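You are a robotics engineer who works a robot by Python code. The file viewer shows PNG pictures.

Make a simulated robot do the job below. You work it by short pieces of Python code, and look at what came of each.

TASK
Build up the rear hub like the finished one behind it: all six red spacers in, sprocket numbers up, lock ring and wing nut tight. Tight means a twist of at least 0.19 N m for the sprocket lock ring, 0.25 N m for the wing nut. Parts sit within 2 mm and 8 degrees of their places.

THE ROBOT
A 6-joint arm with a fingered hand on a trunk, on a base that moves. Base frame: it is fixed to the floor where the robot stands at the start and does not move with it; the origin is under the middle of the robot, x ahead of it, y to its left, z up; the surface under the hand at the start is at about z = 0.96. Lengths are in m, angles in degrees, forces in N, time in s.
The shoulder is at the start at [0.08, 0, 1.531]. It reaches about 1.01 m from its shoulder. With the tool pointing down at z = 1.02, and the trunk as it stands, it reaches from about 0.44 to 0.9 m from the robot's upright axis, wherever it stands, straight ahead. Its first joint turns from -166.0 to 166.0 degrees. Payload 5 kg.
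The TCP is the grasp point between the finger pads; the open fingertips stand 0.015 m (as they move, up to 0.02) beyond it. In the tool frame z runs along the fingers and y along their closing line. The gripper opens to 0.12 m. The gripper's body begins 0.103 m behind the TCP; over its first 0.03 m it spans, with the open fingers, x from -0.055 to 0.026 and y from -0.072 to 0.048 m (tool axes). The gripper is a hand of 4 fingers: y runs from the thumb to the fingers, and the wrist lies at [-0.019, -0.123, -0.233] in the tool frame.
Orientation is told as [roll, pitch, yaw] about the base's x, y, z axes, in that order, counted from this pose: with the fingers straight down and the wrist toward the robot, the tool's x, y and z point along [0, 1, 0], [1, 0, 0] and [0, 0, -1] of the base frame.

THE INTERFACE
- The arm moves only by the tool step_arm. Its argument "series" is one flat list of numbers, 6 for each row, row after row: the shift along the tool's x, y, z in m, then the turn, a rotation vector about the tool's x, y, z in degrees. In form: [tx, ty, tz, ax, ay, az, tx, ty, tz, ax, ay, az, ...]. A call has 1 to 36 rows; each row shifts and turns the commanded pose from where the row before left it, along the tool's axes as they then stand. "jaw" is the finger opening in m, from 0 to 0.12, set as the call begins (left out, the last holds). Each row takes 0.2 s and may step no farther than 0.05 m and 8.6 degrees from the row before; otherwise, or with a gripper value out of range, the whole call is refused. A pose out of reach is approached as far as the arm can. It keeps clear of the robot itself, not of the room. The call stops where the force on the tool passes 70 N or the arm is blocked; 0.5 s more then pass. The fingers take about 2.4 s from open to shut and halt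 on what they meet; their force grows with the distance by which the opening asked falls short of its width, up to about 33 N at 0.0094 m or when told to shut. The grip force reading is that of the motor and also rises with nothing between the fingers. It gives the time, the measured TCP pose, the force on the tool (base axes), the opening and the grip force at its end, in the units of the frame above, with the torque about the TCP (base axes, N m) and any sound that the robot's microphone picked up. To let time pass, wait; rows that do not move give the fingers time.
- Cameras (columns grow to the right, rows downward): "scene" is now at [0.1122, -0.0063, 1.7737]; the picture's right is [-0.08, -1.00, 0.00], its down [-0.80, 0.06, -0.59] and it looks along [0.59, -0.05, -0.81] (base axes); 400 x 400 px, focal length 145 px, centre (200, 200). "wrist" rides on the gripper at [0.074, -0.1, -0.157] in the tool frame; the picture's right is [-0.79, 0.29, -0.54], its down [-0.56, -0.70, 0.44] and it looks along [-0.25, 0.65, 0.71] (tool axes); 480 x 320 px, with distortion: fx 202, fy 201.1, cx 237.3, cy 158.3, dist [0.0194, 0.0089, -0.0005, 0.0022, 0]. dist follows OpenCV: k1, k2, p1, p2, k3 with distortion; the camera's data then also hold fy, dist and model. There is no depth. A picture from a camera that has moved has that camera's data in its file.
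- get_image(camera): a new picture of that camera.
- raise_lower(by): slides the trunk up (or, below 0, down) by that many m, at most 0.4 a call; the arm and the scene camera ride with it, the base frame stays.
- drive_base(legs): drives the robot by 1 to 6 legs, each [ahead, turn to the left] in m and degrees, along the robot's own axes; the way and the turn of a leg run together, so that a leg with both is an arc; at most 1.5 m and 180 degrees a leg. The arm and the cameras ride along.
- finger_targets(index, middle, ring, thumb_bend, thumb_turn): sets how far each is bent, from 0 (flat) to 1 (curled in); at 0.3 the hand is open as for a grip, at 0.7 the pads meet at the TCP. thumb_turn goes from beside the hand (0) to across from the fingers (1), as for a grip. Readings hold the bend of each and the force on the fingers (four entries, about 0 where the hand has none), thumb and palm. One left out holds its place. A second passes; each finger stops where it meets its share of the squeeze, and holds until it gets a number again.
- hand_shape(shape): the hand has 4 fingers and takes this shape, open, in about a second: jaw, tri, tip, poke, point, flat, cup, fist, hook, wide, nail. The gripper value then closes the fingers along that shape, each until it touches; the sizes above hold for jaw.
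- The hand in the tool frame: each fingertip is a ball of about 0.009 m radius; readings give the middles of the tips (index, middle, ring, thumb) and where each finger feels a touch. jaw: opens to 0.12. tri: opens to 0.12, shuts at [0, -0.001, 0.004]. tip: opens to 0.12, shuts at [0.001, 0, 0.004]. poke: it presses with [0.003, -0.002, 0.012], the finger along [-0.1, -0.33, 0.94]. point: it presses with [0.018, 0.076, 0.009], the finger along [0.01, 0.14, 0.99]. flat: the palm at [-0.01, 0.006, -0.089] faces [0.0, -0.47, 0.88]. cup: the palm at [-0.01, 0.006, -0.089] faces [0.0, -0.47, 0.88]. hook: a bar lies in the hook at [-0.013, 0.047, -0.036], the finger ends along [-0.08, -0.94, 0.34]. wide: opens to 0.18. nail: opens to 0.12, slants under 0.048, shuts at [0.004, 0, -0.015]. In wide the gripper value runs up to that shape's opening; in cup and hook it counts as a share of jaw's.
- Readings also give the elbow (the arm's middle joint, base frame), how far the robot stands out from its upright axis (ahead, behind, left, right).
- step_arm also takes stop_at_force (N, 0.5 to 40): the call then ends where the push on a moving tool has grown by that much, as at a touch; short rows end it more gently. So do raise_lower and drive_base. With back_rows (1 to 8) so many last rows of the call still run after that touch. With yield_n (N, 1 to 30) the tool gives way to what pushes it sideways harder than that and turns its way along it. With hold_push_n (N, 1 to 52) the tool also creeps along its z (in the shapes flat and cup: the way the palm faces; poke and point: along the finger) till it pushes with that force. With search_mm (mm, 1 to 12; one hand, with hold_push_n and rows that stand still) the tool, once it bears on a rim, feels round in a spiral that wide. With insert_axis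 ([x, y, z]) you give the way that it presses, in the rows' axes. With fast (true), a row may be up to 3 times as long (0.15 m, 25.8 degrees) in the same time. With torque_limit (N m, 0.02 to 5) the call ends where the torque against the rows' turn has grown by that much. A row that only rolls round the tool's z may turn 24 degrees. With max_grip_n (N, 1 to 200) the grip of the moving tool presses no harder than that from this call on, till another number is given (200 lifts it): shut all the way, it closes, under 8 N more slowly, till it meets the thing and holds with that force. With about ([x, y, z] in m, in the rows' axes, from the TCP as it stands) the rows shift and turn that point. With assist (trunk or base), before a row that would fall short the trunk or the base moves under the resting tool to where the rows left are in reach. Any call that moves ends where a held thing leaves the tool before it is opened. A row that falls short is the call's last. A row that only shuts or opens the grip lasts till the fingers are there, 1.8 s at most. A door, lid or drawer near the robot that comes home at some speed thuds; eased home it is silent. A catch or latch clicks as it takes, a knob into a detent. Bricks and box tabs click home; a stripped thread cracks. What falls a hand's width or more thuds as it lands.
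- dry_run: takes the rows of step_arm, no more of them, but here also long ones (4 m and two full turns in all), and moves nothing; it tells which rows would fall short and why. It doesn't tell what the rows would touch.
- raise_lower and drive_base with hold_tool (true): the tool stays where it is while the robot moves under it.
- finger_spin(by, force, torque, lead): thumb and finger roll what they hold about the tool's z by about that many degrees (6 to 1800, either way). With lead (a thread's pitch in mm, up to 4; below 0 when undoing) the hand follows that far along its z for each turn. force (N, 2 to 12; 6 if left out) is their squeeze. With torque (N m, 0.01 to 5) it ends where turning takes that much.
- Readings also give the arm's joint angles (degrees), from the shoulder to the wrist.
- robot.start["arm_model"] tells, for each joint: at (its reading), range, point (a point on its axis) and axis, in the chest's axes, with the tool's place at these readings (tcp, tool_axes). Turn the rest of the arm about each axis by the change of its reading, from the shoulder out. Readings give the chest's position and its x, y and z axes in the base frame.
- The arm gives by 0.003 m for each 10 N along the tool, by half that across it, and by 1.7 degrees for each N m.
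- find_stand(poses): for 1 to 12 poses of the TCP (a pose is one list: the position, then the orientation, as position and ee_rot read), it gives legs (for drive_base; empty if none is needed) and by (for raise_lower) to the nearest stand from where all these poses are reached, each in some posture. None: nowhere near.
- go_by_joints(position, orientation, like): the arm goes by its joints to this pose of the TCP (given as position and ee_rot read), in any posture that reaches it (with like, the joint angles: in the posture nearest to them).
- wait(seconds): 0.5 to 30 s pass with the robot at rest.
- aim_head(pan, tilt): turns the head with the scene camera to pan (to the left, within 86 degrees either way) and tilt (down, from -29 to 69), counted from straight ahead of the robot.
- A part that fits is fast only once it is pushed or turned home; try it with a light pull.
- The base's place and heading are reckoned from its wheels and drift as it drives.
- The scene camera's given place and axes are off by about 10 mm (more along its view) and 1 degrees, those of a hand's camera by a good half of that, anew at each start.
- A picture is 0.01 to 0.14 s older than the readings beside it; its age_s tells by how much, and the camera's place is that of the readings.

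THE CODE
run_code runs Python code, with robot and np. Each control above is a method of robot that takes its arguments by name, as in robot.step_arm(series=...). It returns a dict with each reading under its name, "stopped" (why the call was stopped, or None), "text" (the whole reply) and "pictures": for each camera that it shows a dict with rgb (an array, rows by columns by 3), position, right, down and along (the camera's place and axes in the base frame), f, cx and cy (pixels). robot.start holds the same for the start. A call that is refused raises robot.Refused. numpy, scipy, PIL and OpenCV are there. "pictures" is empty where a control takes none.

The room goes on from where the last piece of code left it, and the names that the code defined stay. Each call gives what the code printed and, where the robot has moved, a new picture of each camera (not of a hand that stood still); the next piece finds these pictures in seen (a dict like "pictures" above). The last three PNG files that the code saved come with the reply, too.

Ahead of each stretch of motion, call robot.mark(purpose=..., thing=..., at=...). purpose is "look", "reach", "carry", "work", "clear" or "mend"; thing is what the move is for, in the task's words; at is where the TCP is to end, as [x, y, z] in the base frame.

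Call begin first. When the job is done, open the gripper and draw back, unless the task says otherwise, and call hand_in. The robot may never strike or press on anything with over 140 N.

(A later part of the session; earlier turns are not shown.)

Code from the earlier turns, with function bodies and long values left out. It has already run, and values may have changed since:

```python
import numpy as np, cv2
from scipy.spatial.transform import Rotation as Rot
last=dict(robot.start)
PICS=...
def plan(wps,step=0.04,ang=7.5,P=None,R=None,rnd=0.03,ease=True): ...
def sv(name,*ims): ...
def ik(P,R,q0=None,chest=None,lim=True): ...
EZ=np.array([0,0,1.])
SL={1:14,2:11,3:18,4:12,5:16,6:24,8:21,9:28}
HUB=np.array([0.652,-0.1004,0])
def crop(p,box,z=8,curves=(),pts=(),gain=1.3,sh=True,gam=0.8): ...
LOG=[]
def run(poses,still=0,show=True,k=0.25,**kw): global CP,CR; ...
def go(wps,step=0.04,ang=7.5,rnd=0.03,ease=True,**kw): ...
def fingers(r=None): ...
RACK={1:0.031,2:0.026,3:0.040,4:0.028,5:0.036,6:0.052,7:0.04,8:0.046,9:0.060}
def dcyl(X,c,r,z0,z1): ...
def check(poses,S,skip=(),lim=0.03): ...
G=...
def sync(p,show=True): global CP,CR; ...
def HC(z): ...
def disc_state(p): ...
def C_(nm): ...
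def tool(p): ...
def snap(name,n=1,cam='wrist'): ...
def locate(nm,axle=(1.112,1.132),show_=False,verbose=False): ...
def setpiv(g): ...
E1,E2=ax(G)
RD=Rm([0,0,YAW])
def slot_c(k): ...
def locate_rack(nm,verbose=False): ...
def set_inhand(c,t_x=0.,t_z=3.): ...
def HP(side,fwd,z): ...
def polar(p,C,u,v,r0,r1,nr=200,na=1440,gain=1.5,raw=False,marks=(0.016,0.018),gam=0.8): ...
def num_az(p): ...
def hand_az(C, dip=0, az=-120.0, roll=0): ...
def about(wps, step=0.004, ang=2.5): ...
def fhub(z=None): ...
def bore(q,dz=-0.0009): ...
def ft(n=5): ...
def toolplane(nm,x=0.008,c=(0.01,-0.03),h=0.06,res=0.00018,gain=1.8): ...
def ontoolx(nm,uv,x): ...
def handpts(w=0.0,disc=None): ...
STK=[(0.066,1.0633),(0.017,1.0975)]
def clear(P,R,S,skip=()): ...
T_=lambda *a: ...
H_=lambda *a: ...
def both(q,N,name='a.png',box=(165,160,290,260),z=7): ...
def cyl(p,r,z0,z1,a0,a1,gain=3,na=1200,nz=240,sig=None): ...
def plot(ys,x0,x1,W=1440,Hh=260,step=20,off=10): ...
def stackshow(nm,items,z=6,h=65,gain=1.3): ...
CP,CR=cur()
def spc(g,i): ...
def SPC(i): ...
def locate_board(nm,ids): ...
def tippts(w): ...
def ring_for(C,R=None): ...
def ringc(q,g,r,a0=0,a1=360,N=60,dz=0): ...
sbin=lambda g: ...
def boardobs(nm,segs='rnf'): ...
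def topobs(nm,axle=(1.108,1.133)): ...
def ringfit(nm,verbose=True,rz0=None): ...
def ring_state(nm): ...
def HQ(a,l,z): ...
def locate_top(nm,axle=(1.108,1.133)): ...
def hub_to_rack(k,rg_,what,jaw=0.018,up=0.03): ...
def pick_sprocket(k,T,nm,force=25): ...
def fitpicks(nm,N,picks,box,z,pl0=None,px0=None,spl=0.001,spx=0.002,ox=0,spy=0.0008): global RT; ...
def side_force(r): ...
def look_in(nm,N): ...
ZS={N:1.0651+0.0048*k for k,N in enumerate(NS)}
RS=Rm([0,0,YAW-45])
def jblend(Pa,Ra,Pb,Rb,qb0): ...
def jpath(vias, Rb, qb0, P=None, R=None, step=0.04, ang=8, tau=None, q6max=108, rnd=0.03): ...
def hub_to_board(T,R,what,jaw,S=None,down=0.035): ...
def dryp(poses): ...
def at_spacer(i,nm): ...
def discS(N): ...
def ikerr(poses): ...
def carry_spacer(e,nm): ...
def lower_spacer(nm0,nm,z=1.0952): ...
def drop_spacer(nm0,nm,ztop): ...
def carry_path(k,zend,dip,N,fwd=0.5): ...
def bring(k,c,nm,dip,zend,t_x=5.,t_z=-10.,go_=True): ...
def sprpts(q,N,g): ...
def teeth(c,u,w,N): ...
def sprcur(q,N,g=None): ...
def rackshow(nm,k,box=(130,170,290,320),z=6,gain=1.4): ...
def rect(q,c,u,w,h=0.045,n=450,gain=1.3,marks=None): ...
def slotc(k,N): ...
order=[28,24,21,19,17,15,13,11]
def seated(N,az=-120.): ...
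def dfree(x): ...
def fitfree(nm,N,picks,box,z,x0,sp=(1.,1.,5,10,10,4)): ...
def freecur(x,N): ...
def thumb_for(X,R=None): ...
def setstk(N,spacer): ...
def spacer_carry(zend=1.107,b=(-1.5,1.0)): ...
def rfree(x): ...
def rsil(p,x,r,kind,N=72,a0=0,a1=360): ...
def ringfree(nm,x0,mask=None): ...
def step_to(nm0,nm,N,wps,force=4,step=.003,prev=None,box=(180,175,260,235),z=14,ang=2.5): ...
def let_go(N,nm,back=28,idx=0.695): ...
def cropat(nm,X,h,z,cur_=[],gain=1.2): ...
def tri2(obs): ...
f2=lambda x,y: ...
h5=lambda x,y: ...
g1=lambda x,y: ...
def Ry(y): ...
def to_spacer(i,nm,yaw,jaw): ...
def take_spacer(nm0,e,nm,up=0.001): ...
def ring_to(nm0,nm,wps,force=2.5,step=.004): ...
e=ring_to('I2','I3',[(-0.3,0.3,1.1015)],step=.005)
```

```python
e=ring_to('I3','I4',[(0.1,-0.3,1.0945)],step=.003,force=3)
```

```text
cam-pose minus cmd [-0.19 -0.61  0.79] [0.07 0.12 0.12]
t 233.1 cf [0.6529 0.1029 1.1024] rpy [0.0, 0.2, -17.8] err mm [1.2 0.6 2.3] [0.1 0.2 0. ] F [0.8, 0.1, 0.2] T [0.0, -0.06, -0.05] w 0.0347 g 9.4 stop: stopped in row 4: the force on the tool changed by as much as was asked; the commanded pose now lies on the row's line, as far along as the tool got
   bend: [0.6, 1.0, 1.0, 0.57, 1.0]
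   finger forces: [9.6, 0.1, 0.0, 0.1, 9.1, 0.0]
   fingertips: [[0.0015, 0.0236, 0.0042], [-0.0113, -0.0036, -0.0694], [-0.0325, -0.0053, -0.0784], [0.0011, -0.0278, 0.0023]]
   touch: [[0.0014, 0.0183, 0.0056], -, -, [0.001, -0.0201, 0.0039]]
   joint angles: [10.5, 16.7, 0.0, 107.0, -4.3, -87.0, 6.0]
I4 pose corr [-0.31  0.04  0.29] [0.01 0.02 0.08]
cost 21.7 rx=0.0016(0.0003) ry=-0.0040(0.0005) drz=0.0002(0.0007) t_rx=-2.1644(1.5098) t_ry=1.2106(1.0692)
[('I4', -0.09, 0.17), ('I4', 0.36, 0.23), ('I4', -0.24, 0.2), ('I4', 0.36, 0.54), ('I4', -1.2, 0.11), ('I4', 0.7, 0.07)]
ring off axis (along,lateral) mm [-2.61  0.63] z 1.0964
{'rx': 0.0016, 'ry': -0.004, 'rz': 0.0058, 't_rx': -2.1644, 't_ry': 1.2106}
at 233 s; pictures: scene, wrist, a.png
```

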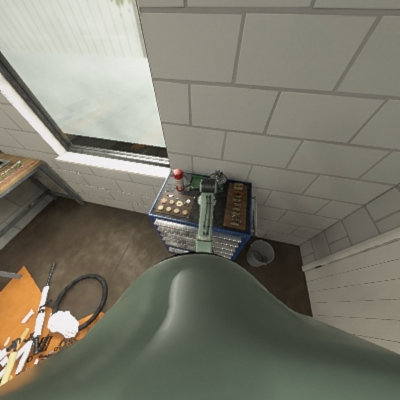

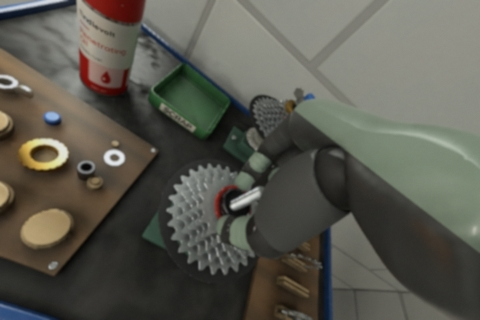

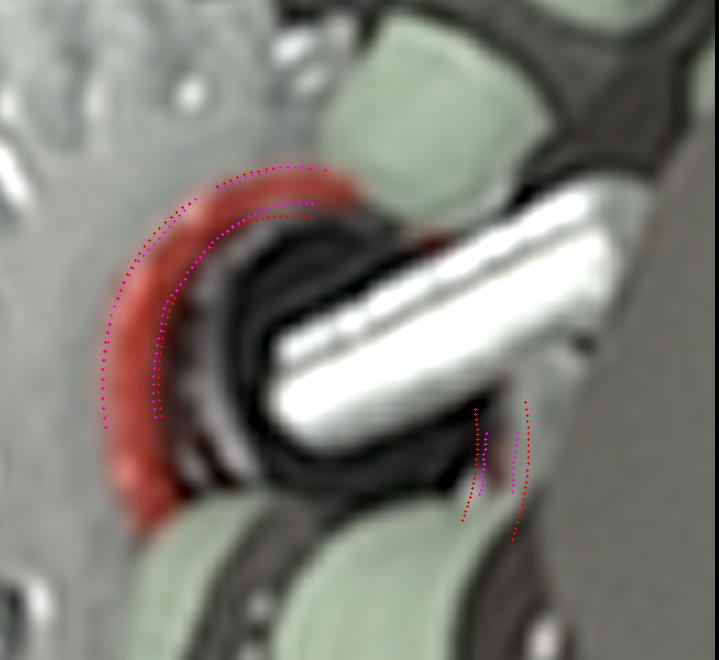

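```python
drop_spacer('I4','I5',ZS[17]+0.003)
```

```text
cam-pose minus cmd [-0.75 -0.41 -0.24] [-0.03 -0.06  0.16]
t 234.4 P [0.6531, -0.1017, 1.1019] rpy [0.0, 0.3, -17.7] F [0.1, 0.3, 0.3] T [0.01, -0.02, -0.01] w 0.0545 g 0.2 stop: None
I5 pose corr [-0.51 -0.18  0.33] [ 0.03 -0.03  0.07]
at 234 s; pictures: scene, wrist, a.png
```

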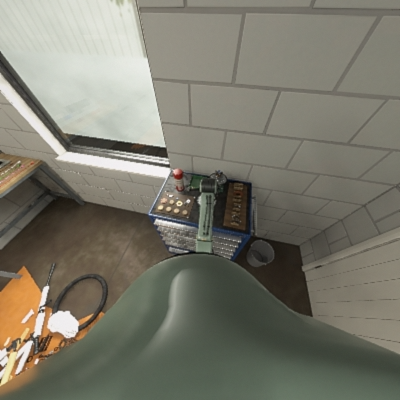

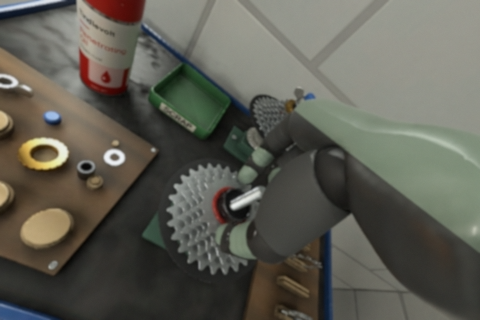

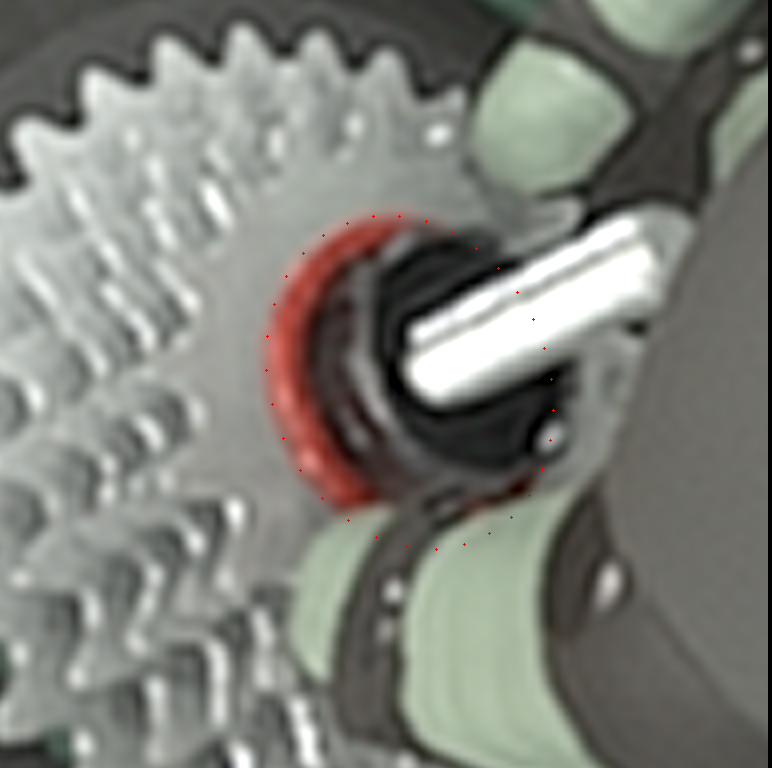

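```python
setstk(17,True)
P,R=tool(PICS['H12']);X=P+R@np.array([0.0132,0.0155,0.0071]);print('touch z',X[2],'r',np.linalg.norm((X-HC(0))[:2]),'tool z down comp',R[2].round(2))
def lowf(P,R,dy=0.):
    S=np.array([[0.003,0.0055,0.005,0.0098],[0.003,0.0105,-0.001,0.0095],[0.003,0.0155,-0.007,0.009],[0.002,0.022,-0.0155,0.0095],[0.002,0.029,-0.024,0.0095],[0.001,0.036,-0.033,0.010]]);S[:,1]+=dy
    X=P+S[:,:3]@R.T
    return [round(1000*min(float(dcyl(X[i:i+1],HUB,r,0.95 if r<0.03 else z-0.003,z)[0]-S[i,3]) for r,z in STK),1) for i in range(len(S))]
S0=list(STK);G0=dict(G)
setstk(19,True);print('H12 actual',lowf(P,R),lowf(P,R,0.003))
for N,pl in((15,.0255),(15,.027),(13,.023),(13,.0245),(11,.021)):
    setstk(order[order.index(N)-1],N!=11)
    G.update(px=-0.0005,pl=pl,py=0.0025,t_x=9.,t_z=-14.,t_y=1.5);setpiv(G)
    print(N,pl)
    for z,d in((1.0995,13),(1.0995,18),(1.097,12),(1.0955,9),(1.094,9)):
        Ph,Rh=hand_az(HP(0,-.3,z),d);print('   ',z,d,lowf(Ph,Rh,0.0),'q6',round(ik(Ph,Rh,q0=[31,20,0,98,39,-110,132],lim=False)[0][5],1))
G.update(G0);STK[:]=S0
```

```text
touch z 1.0803434022049965 r 0.031902232356212055 tool z down comp [-0.26 -0.91 -0.31]
H12 actual [2.2, 1.1, -0.8, 3.1, 6.6, 6.5] [0.8, -1.6, -3.0, 1.9, 4.3, 4.8]
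15 0.0255
    1.0995 13 [-1.3, 5.0, 3.5, 6.2, 12.5, 15.6] q6 -111.2
    1.0995 18 [-0.4, 6.0, 6.9, 9.4, 16.1, 21.8] q6 -114.5
    1.097 12 [-2.0, 2.0, 0.3, 4.3, 9.9, 11.9] q6 -110.2
    1.0955 9 [-2.0, -1.2, -3.2, 1.1, 5.7, 6.7] q6 -108.0
    1.094 9 [-2.4, -2.7, -4.6, 0.1, 4.5, 5.2] q6 -107.8
15 0.027
    1.0995 13 [0.2, 5.4, 4.1, 7.6, 13.7, 16.2] q6 -111.3
    1.0995 18 [1.1, 7.5, 7.6, 10.7, 17.4, 22.5] q6 -114.7
    1.097 12 [-0.5, 2.3, 1.0, 5.6, 11.0, 12.5] q6 -110.3
    1.0955 9 [-0.5, -0.9, -2.4, 2.4, 6.7, 7.3] q6 -108.2
    1.094 9 [-1.5, -2.4, -3.6, 1.5, 5.5, 5.9] q6 -108.0
13 0.023
    1.0995 13 [-3.7, -0.3, -1.2, 4.0, 10.2, 14.5] q6 -110.9
    1.0995 18 [-2.7, 2.2, 1.8, 7.1, 13.8, 19.9] q6 -114.3
    1.097 12 [-4.5, -3.3, -3.8, 1.9, 7.8, 10.9] q6 -109.9
    1.0955 9 [-6.8, -6.4, -5.7, -0.9, 4.2, 5.8] q6 -107.8
    1.094 9 [-8.2, -7.9, -5.7, -2.0, 2.9, 4.3] q6 -107.6
13 0.0245
    1.0995 13 [-2.2, 0.0, -0.1, 5.3, 11.6, 15.2] q6 -111.1
    1.0995 18 [-1.3, 2.7, 2.8, 8.6, 15.1, 21.1] q6 -114.4
    1.097 12 [-3.5, -3.0, -2.5, 3.3, 9.0, 11.5] q6 -110.1
    1.0955 9 [-5.9, -6.1, -4.2, 0.3, 5.1, 6.3] q6 -107.9
    1.094 9 [-7.0, -7.6, -5.0, -0.7, 3.8, 4.8] q6 -107.7
11 0.021
    1.0995 13 [-5.5, -5.6, -3.1, 2.4, 8.3, 13.2] q6 -110.7
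    1.0995 18 [-4.4, -3.2, -1.4, 5.2, 12.0, 18.3] q6 -114.0
    1.097 12 [-6.5, -8.5, -5.3, 0.1, 6.1, 9.9] q6 -109.7
    1.0955 9 [-9.0, -11.4, -7.7, -2.2, 2.6, 5.0] q6 -107.6
    1.094 9 [-10.5, -11.4, -7.7, -3.5, 1.8, 3.6] q6 -107.4
at 234 s; pictures: none, as the robot has not moved
```

```python
sync(PICS['I5'])
T=hub_to_rack(1,0.0275,'15 tooth sprocket')
snap('I6',8);locate_rack('I6');sv('a.png',rackshow('I6',1));print(RACK)
P,R=tool(PICS['I6']);print((R.T@(slot_c(1)-P)*1000).round(1))
```

```text
cam-pose minus cmd [-0.19 -0.28 -0.39] [0.04 0.05 0.03]
t 235.4 cf [0.6529 0.1024 1.157 ] rpy [0.0, 0.2, -17.7] err mm [ 0.7  0.2 -1. ] [-0.   0.  -0.1] F [1.2, -1.3, -0.1] T [-0.02, 0.0, 0.04] w 0.0592 g 0.0 stop: None
rows 8 near: {'hub': (0.02, 0), 's1': (0.018, 7)} ik err 0.0 q end [ 38.   7.   0. 113.  12. -85. -18.] max dq [5. 3. 0. 3. 3. 5. 4.]
t 237.5 cf [ 0.5744 -0.0955  1.0598] rpy [0.1, -0.4, -18.0] err mm [ 0.9  1.3 -1.1] [-0.  -0.4 -0.2] F [-0.5, 0.0, -1.0] T [-0.04, 0.0, -0.01] w 0.0188 g 0.1 stop: None
   bend: [0.66, 0.94, 0.96, 0.64, 1.0]
   finger forces: [0.1, 0.1, 0.0, 0.1, 0.1, 0.0]
   fingertips: [[0.0025, 0.0143, 0.0041], [-0.0119, -0.0051, -0.0577], [-0.0332, -0.0089, -0.0653], [-0.0003, -0.0165, 0.0029]]
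   joint angles: [38.3, 6.5, 0.0, 113.2, 12.3, -84.3, -17.8]
I6 pose corr [-0.54 -0.88 -0.43] [-0.04  0.05 -0.05]
{1: np.float64(0.03354181308912523), 2: 0.026, 4: np.float64(0.029533992327263395), 7: 0.04}
[-0.4  1.4 59.6]
at 237 s; pictures: scene, wrist, a.png
```

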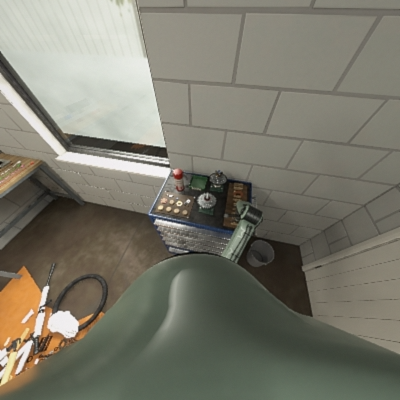

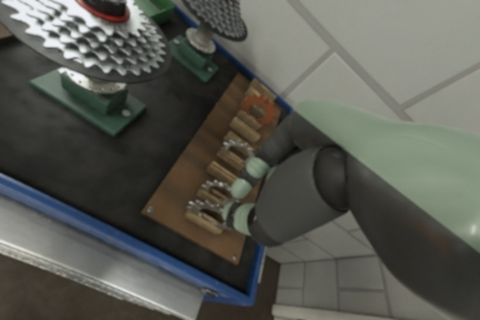

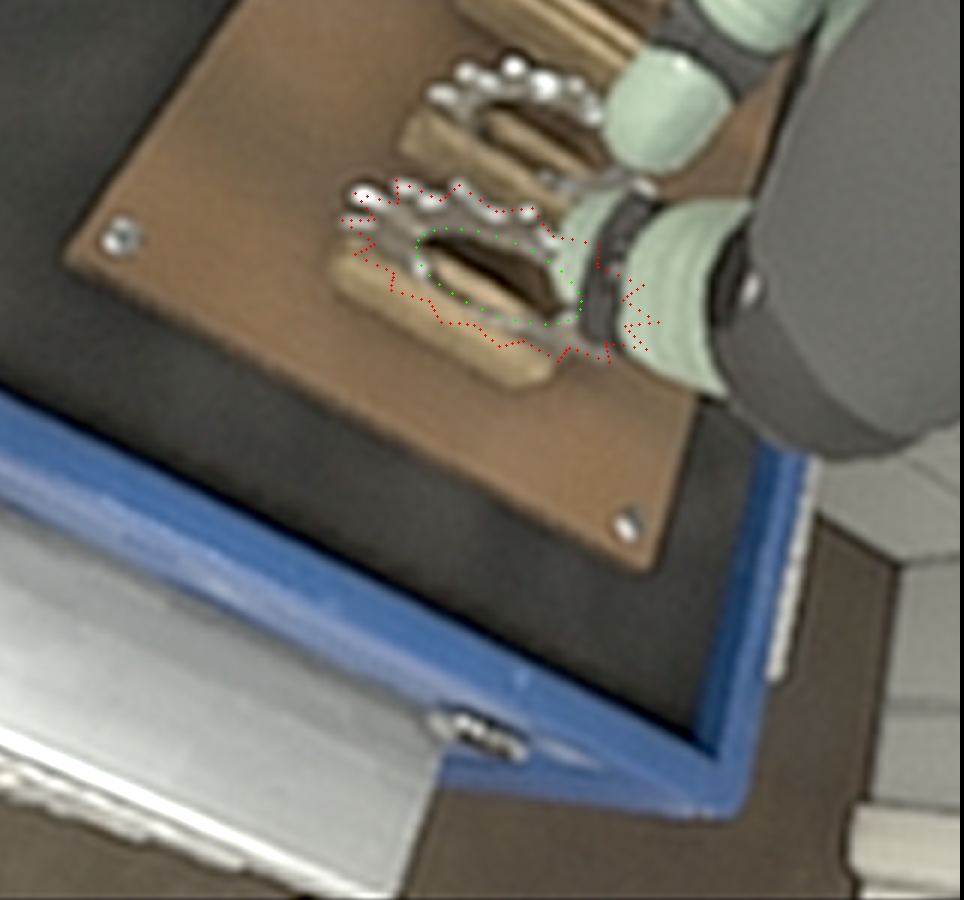

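```python
sync(PICS['I6'])
c=pick_sprocket(1,T-E1*0.0015-E2*0.002,'I7');sv('b.png',rackshow('I7',1,box=(170,160,290,270),z=8))
```

```text
cam-pose minus cmd [-1.6   0.57 -1.67] [-0.1  -0.07 -0.13]
t 239.0 cf [ 0.5751 -0.0984  1.033 ] rpy [0.1, -0.4, -18.0] err mm [ 2.7 -0.2  2.1] [-0.  -0.4 -0.2] F [0.2, 0.0, -0.6] T [0.01, 0.0, -0.02] w 0.0198 g 0.1 stop: None
t 240.5 cf [ 0.5752 -0.0987  1.0331] rpy [0.0, -0.4, -18.0] err mm [ 2.  -0.5  1.6] [-0.1 -0.3 -0.1] F [-0.2, -0.4, -0.1] T [-0.01, -0.04, -0.1] w 0.0014 g 25.6 stop: None
   bend: [0.7, 0.95, 0.97, 0.69, 1.0]
   finger forces: [16.0, 0.0, 0.1, 0.0, 16.0, 0.0]
   fingertips: [[0.0059, 0.0059, 0.0053], [-0.0128, -0.0043, -0.0592], [-0.0333, -0.0078, -0.0682], [0.0022, -0.0094, 0.0033]]
   touch: [[0.0057, 0.0003, 0.0055], -, -, [0.0015, -0.0021, 0.0029]]
   joint angles: [38.6, 5.4, 0.0, 109.7, 12.5, -79.8, -19.0]
I7 pose corr [-0.33 -0.49 -0.82] [ 0.02  0.1  -0.02]
disc centre in tool mm [ 2.84 -0.73 32.61]  by reading [ 1.73 -1.34 33.65]
at 240 s; pictures: scene, wrist, b.png
```

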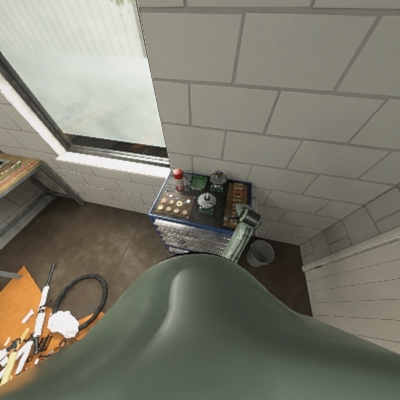

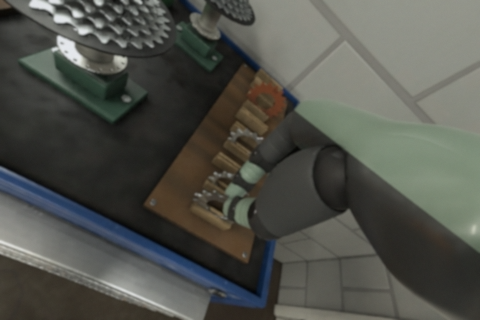

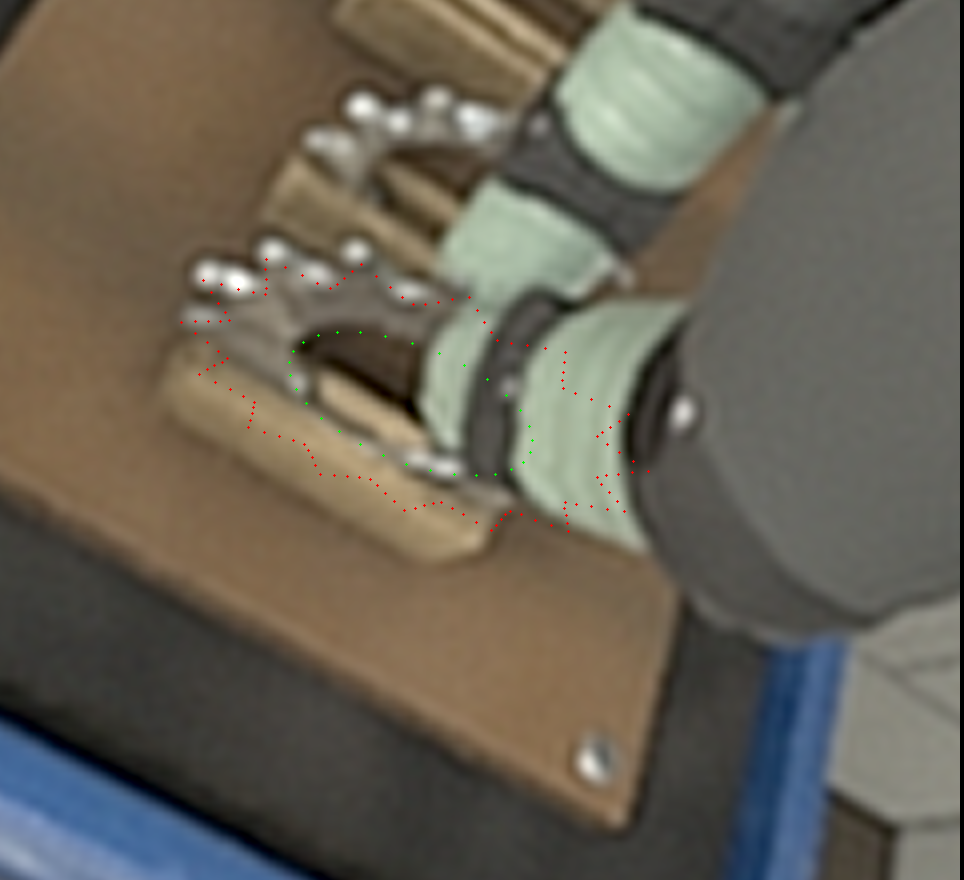

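```python
sync(PICS['I7'])
robot.mark(purpose='carry',thing='15 tooth sprocket',at=list(hand_az(HP(0,0,1.096),12)[0]))
r=run(plan([(CP+EZ*0.026,RD)],0.013,P=CP,R=CR,ease=False));fingers()
set_inhand(c,9.,-14.);G['t_y']=1.5;G['py']=0.002;G['px']-=0.001;setpiv(G)
snap('I8',10);locate_rack('I8');q=C_('I8');sv('a.png',crop(q,(180,175,260,235),14,sprcur(q,15),gain=1.4))
```

```text
cam-pose minus cmd [ 1.11 -1.33  0.6 ] [-0.17 -0.03 -0.16]
t 241.6 cf [ 0.5746 -0.1     1.0592] rpy [-0.2, 0.1, -17.5] err mm [-0.1 -0.2  1.1] [-0.2  0.2  0.3] F [-0.2, -1.0, -0.6] T [-0.02, 0.02, -0.01] w 0.0001 g 25.9 stop: None
   bend: [0.7, 1.0, 1.0, 0.7, 1.0]
   finger forces: [21.4, 0.0, 0.0, 0.0, 21.1, 0.0]
   fingertips: [[0.0024, 0.0057, 0.0045], [-0.0111, -0.0031, -0.0693], [-0.0324, -0.0058, -0.0763], [-0.0008, -0.008, 0.002]]
   touch: [[0.0011, 0.0005, 0.003], -, -, [0.0008, -0.0007, 0.0033]]
   joint angles: [38.6, 6.9, 0.0, 112.8, 12.4, -84.8, -18.4]
I8 pose corr [-0.45 -0.03 -0.85] [ 0.01  0.08 -0.01]
at 242 s; pictures: scene, wrist, a.png
```

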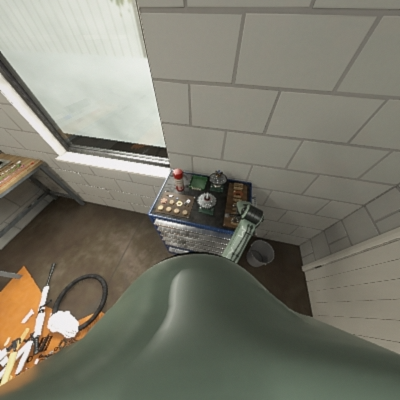

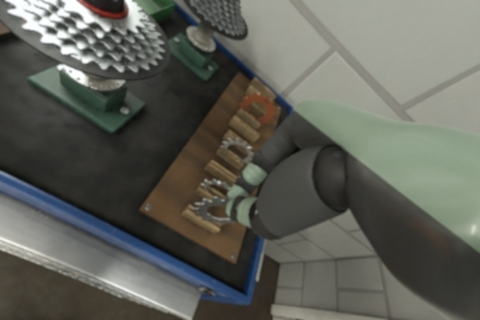

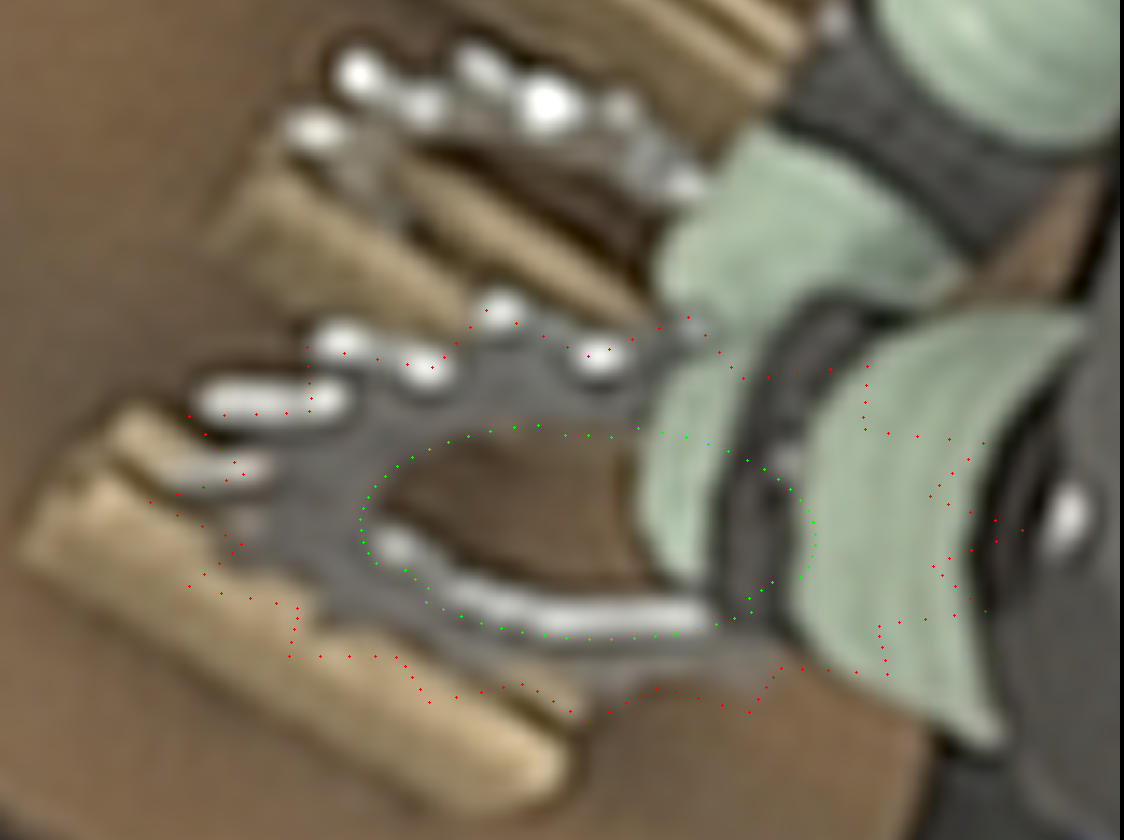

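```python
def bring2(k,nm0,nm,dip,zend):
    global CP
    N=SL[k];sync(PICS[nm0]);RACK.pop(k,None)
    keep=CP.copy();CP=CP-EZ*0.026
    poses,n=carry_path(k,zend,dip,N);CP=keep;poses=poses[2:];n-=2
    check(poses[:n],discS(N),lim=0.03);check(poses[n:],tippts(0),lim=0.01)
    e,mq=ikerr(poses);print('max q6',mq,'first step',(poses[0][0]-CP).round(4))
    if e>0.5 or mq>114: print('NOT RUN');return
    r=run(poses);fingers()
    snap(nm,12);locate(nm,axle=(zend+0.008,1.133));disc_state(PICS[nm]);print('number at',num_az(PICS[nm]))
    q=C_(nm);sv('a.png',crop(q,(180,175,260,235),14,sprcur(q,N),gain=1.1))
G.update(t_x=7.,t_z=-13.,px=0.001);setpiv(G)
bring2(1,'I8','I9',13,1.113)
```

```text
cam-pose minus cmd [-1.42  0.39  0.69] [-0.12  0.19  0.21]
rows 22 near: {'table': (0.026, 0), 'hub': (0.025, 18)} ik err 0.0 q end [  33.   20.    0.  103.   45. -112.  135.] max dq [2. 3. 0. 3. 2. 7. 9.]
rows 4 near: {'hub': (0.007, 3)} ik err 0.0 q end [  30.   19.    0.  100.   37. -111.  133.] max dq [1. 0. 0. 1. 3. 0. 1.]
max q6 111.86802626569964 first step [0. 0. 0.]
t 247.2 cf [0.6357 0.0779 1.1247] rpy [-33.5, 66.6, -174.2] err mm [ 1.3 -0.1  2.2] [ 0.5 -0.3  0. ] F [-0.4, 0.3, -0.5] T [-0.02, 0.01, 0.03] w 0.0001 g 25.7 stop: None
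   bend: [0.7, 1.0, 1.0, 0.7, 1.0]
   finger forces: [22.9, 0.0, 0.0, 0.0, 22.8, 0.0]
   fingertips: [[0.003, 0.0042, 0.0031], [-0.0111, -0.0031, -0.0693], [-0.0331, -0.0054, -0.0778], [0.0002, -0.0086, 0.0017]]
   touch: [[0.0022, -0.0005, 0.0034], -, -, [0.0014, -0.0022, 0.0027]]
   joint angles: [30.3, 19.6, 0.0, 99.6, 38.1, -111.2, 133.2]
I9 pose corr [ 1.09 -0.48 -0.02] [-0.01 -0.07  0.03]
disc centre off axis (side,fwd) mm [-0.1   2.73] z 1.1148 normal [ -0.4 -12.2]
number at -119.94700328494753
at 247 s; pictures: scene, wrist, a.png
```

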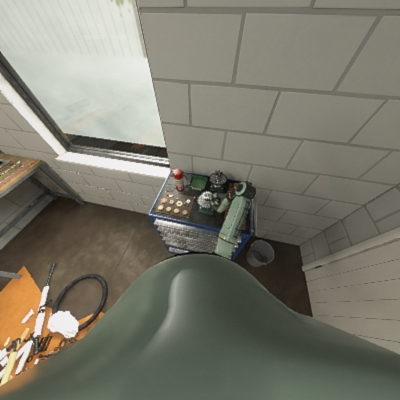

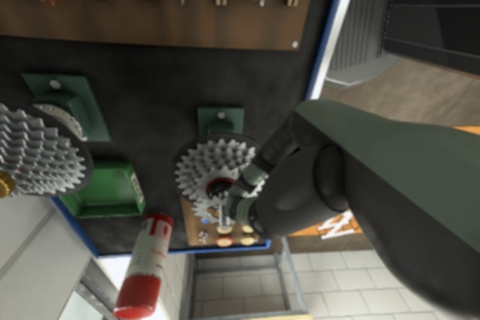

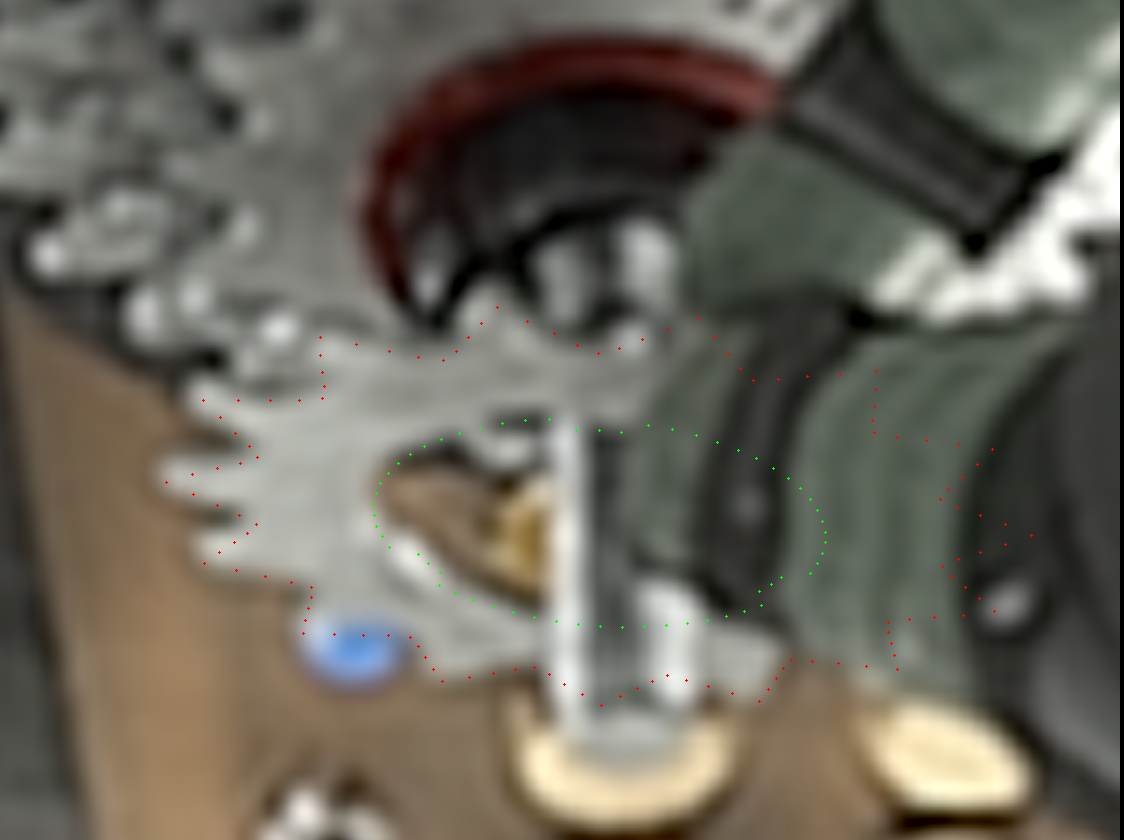

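```python
fitpicks('I9',15,T_(495,292,320,335,186,388,155,475,194,555,297,630,438,680,752,700),(180,175),14,pl0=0.0296,spl=0.001)
disc_state(PICS['I9']);print(num_az(PICS['I9']))
for w in((-0.2,1.5,1.1003,13),(-0.3,-0.6,1.0988,12.5),(-.5,-.4,1.0962,9.5),(-.5,-.4,1.0945,9)):
    print(w,lowf(*hand_az(HP(*w[:3]),w[3])))
q=C_('I9');sv('b.png',crop(q,(180,175,260,235),14,sprcur(q,15),gain=1.1))
```

```text
{'px': 0.0014, 'pl': 0.0298, 'py': 0.0021, 't_x': 7.816, 't_z': -13.022, 't_y': 1.2682} tip 2.99 cost 2.1 res [-0.1  0.1 -0.6 -1.1  1.2  0.4  0.4 -0.   0.2  0.5 -0.3  0.  -0.5 -0.1  0.  -0.3  0.2  0.2 -0.5  0.2  0.4]
disc centre off axis (side,fwd) mm [0.33 2.98] z 1.1151 normal [ -0.4 -11.4]
-120.28218735445701
(-0.2, 1.5, 1.1003, 13) [1.5, 6.4, 5.2, 8.7, 14.6, 16.5]
(-0.3, -0.6, 1.0988, 12.5) [2.8, 4.5, 4.3, 9.1, 14.2, 15.1]
(-0.5, -0.4, 1.0962, 9.5) [2.3, 0.1, 0.1, 5.2, 9.0, 8.9]
(-0.5, -0.4, 1.0945, 9) [0.7, -1.9, -1.4, 4.0, 7.3, 6.7]
at 247 s; pictures: b.png
```

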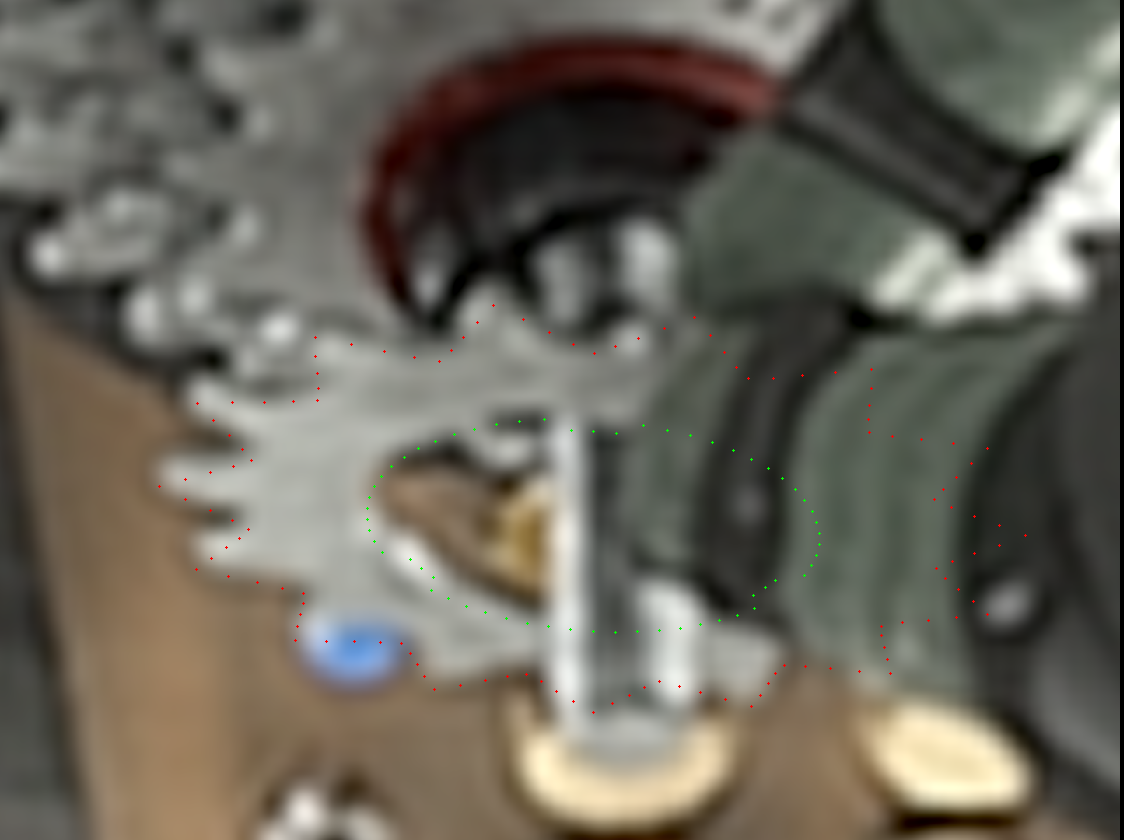

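```python
r=step_to('I9','I10',15,[(-0.4,1.9,1.107,13),(-0.4,1.8,1.1003,13)],step=.004)
```

```text
cam-pose minus cmd [1.21 1.48 0.92] [ 0.4  -0.35  0.02]
rows 5 near: {'hub': (0.003, 4), 'stack': (0.003, 4)} ik err 0.0 q end [  30.   19.    0.   99.   36. -110.  132.] max dq [0. 0. 0. 0. 1. 0. 0.]
t 248.5 cf [0.6359 0.0762 1.1096] rpy [-30.4, 65.2, -171.3] err mm [ 0.4 -3.  -0.4] [-0.4  0.2 -0.2] F [-0.5, 0.2, -0.6] T [0.0, 0.03, 0.0] w 0.0 g 25.2 stop: None
force side,fwd,up [-0.48 -0.24 -0.6 ]
finger forces [23.2, 0.0, 0.1, 0.1, 23.0, 0.0] [[0.0019, -0.0002, 0.0037], None, None, [0.0018, -0.0011, 0.0028]]
I10 pose corr [-0.14 -1.33 -0.19] [-0.08 -0.02  0.04]
disc centre off axis (side,fwd) mm [0.54 1.84] z 1.0997 normal [ -0.1 -13.2]
number at -120.3
at 249 s; pictures: scene, wrist, a.png
```

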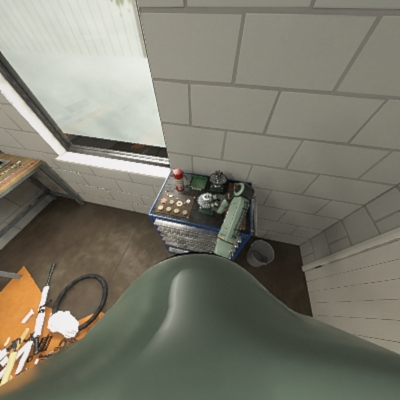

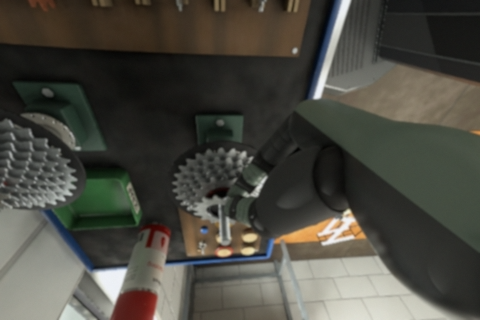

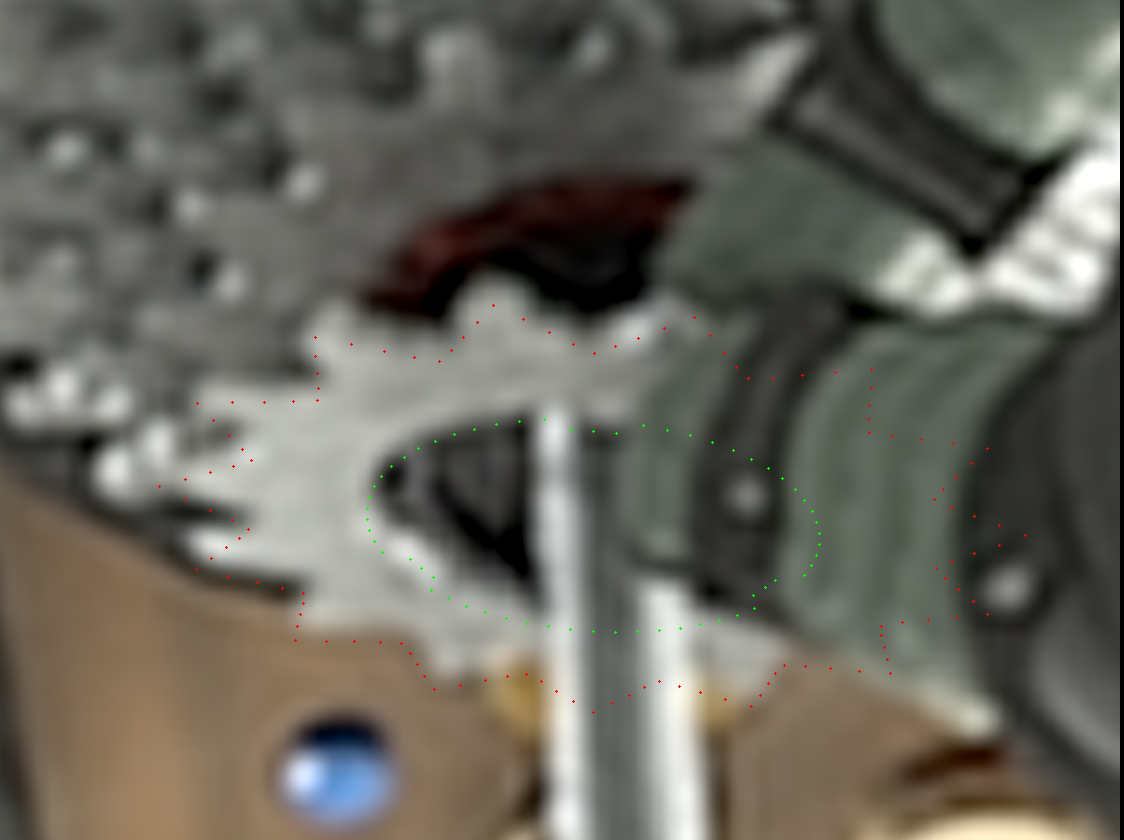

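```python
fitpicks('I10',15,T_(495,284,320,314,190,385,187,546,297,622,438,676,752,694),(180,175),14,pl0=0.0296,spl=0.0008)
disc_state(PICS['I10']);print(num_az(PICS['I10']))
r=step_to('I10','I11',15,[(-0.3,1.0,1.0993,13),(-0.3,-0.6,1.0988,12.5)],step=.002)
```

```text
{'px': 0.0017, 'pl': 0.0296, 'py': 0.0024, 't_x': 7.7345, 't_z': -12.6409, 't_y': 1.2331} tip 3.0 cost 1.5 res [-0.1 -0.  -0.5  0.1  0.8 -0.4  0.9  0.5 -0.3  0.1 -0.5 -0.3 -0.  -0.1 -0.   0.1 -0.1  0.2  0.4]
disc centre off axis (side,fwd) mm [0.77 1.46] z 1.0995 normal [ -0.5 -13.3]
-120.35355433412481
cam-pose minus cmd [ 0.48  0.26 -0.28] [-0.33  0.03 -0.19]
rows 2 near: {'hub': (0.003, 0), 'stack': (0.003, 0)} ik err 0.0 q end [  30.   19.    0.   99.   37. -110.  131.] max dq [0. 0. 0. 0. 0. 0. 0.]
t 249.4 cf [0.6338 0.0762 1.1087] rpy [-32.2, 65.9, -172.5] err mm [ 0.2 -1.   0.3] [0.3 0.3 0.1] F [0.7, -0.3, 0.2] T [-0.01, -0.03, -0.01] w 0.0 g 25.3 stop: None
force side,fwd,up [0.69 0.32 0.2 ]
finger forces [22.9, 0.1, 0.1, 0.0, 23.2, 0.0] [[0.0025, -0.0007, 0.0035], None, None, [0.0019, -0.002, 0.0031]]
I11 pose corr [ 1.38 -0.91 -0.5 ] [-0.06 -0.08  0.  ]
disc centre off axis (side,fwd) mm [-0.61 -0.58] z 1.0988 normal [ -0.7 -12.3]
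number at -120.0
at 249 s; pictures: scene, wrist, a.png
```

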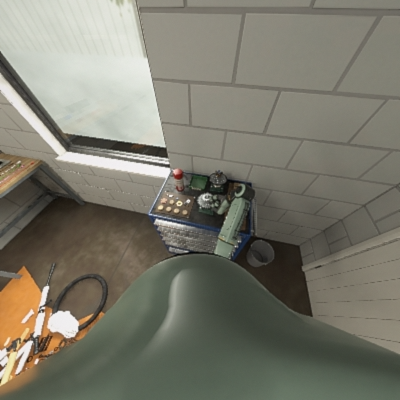

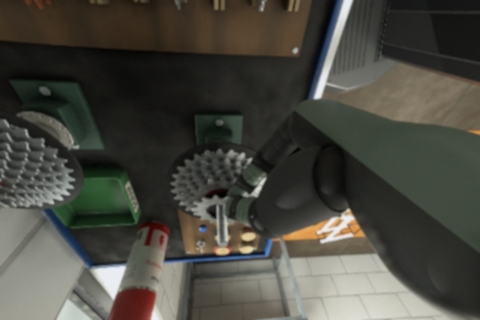

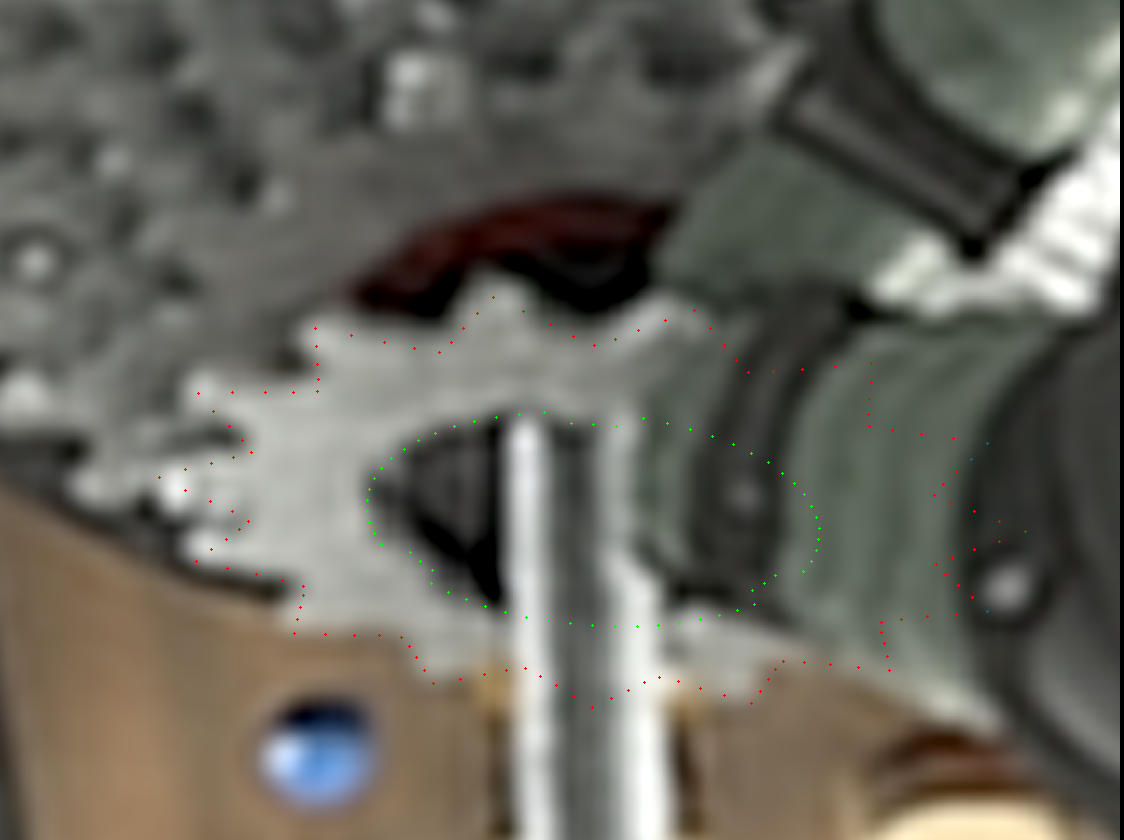

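```python
r=step_to('I11','I12',15,[(-0.4,-0.9,1.0964,9.5),(-0.4,-0.7,1.0940,9)],step=.002,force=4,ang=2)
```

```text
cam-pose minus cmd [-0.22  0.46 -0.11] [ 0.27  0.13 -0.09]
rows 4 near: {'hub': (0.004, 0), 'stack': (-0.004, 3)} ik err 0.0 q end [  31.   17.    0.   98.   40. -107.  129.] max dq [1. 1. 0. 0. 1. 1. 1.]
t 250.5 cf [0.6327 0.0749 1.1028] rpy [-35.4, 69.2, -175.2] err mm [-0.8 -1.5  1.1] [-0.4 -0.2  0.3] F [0.2, -0.6, 2.4] T [0.0, -0.01, -0.03] w 0.0 g 24.6 stop: None
force side,fwd,up [ 0.58 -0.25  2.4 ]
finger forces [27.6, 0.0, 0.0, 0.0, 24.8, 0.0] [[0.0014, 0.0012, 0.0042], None, None, [0.0023, -0.0016, 0.0038]]
I12 pose corr [ 0.3   0.16 -0.48] [-0.03 -0.03  0.09]
disc centre off axis (side,fwd) mm [-0.39 -1.28] z 1.0948 normal [ 0.2 -9.1]
number at -119.7
at 250 s; pictures: scene, wrist, a.png
```

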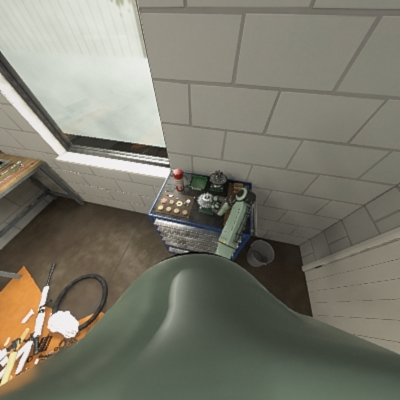

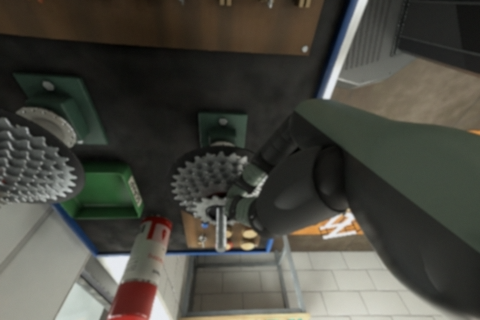

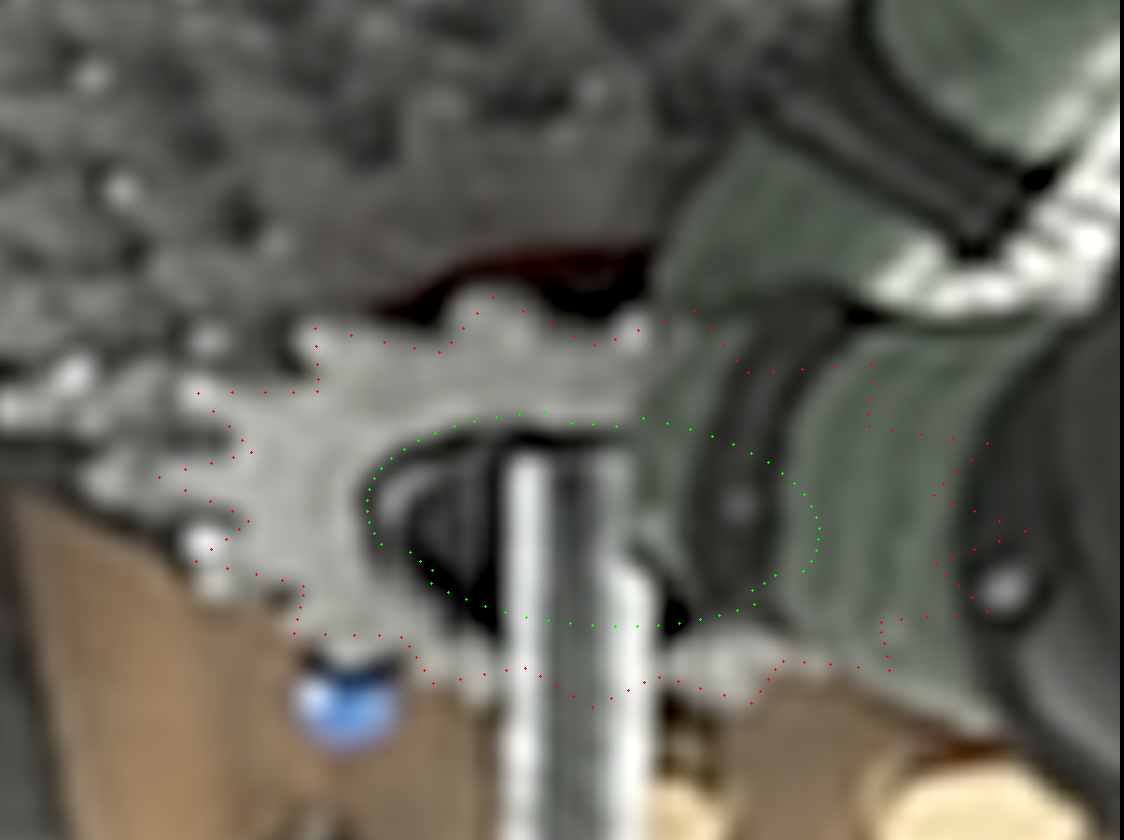

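```python
print(last['bend'],last['fingertips'])
sync(PICS['I12'])
let_go(15,'I13',back=26,idx=last['bend'][0]-0.02)
```

```text
[0.7, 1.0, 1.0, 0.7, 1.0] [[0.0025, 0.0052, 0.0039], [-0.0111, -0.0031, -0.0693], [-0.0331, -0.0054, -0.0778], [0.0002, -0.0075, 0.0028]]
cam-pose minus cmd [-0.14 -0.1   0.61] [-0.26 -0.09  0.23]
t 251.7 P [0.6253, -0.1227, 1.1046] rpy [-35.2, 69.4, -175.0] F [0.7, 0.2, 7.1] T [-0.04, -0.03, -0.03] w 0.0144 g 3.5 stop: None
   shape: fingers
   bend: [0.7, 1.0, 1.0, 0.62, 1.0]
   finger forces: [7.0, 0.1, 0.0, 0.0, 0.0, 0.0]
   fingertips: [[0.003, 0.0081, 0.0052], [-0.0111, -0.0033, -0.0701], [-0.0331, -0.0054, -0.0778], [0.0023, -0.0212, 0.0026]]
   touch: [[0.0059, 0.0168, 0.0083], -, -, -]
   joint angles: [31.6, 17.4, 0.0, 97.7, 39.4, -107.1, 128.6]
t 253.2 cf [0.6202 0.0525 1.1026] rpy [-35.4, 69.1, -175.3] err mm [ 0.1 -1.1 -0. ] [-0.1  0.1 -0.1] F [-0.1, 0.1, 0.0] T [-0.02, 0.0, -0.05] w 0.0207 g 0.0 stop: None
I13 pose corr [ 0.91 -0.45 -1.43] [-0.07  0.    0.02]
at 253 s; pictures: scene, wrist, a.png
```

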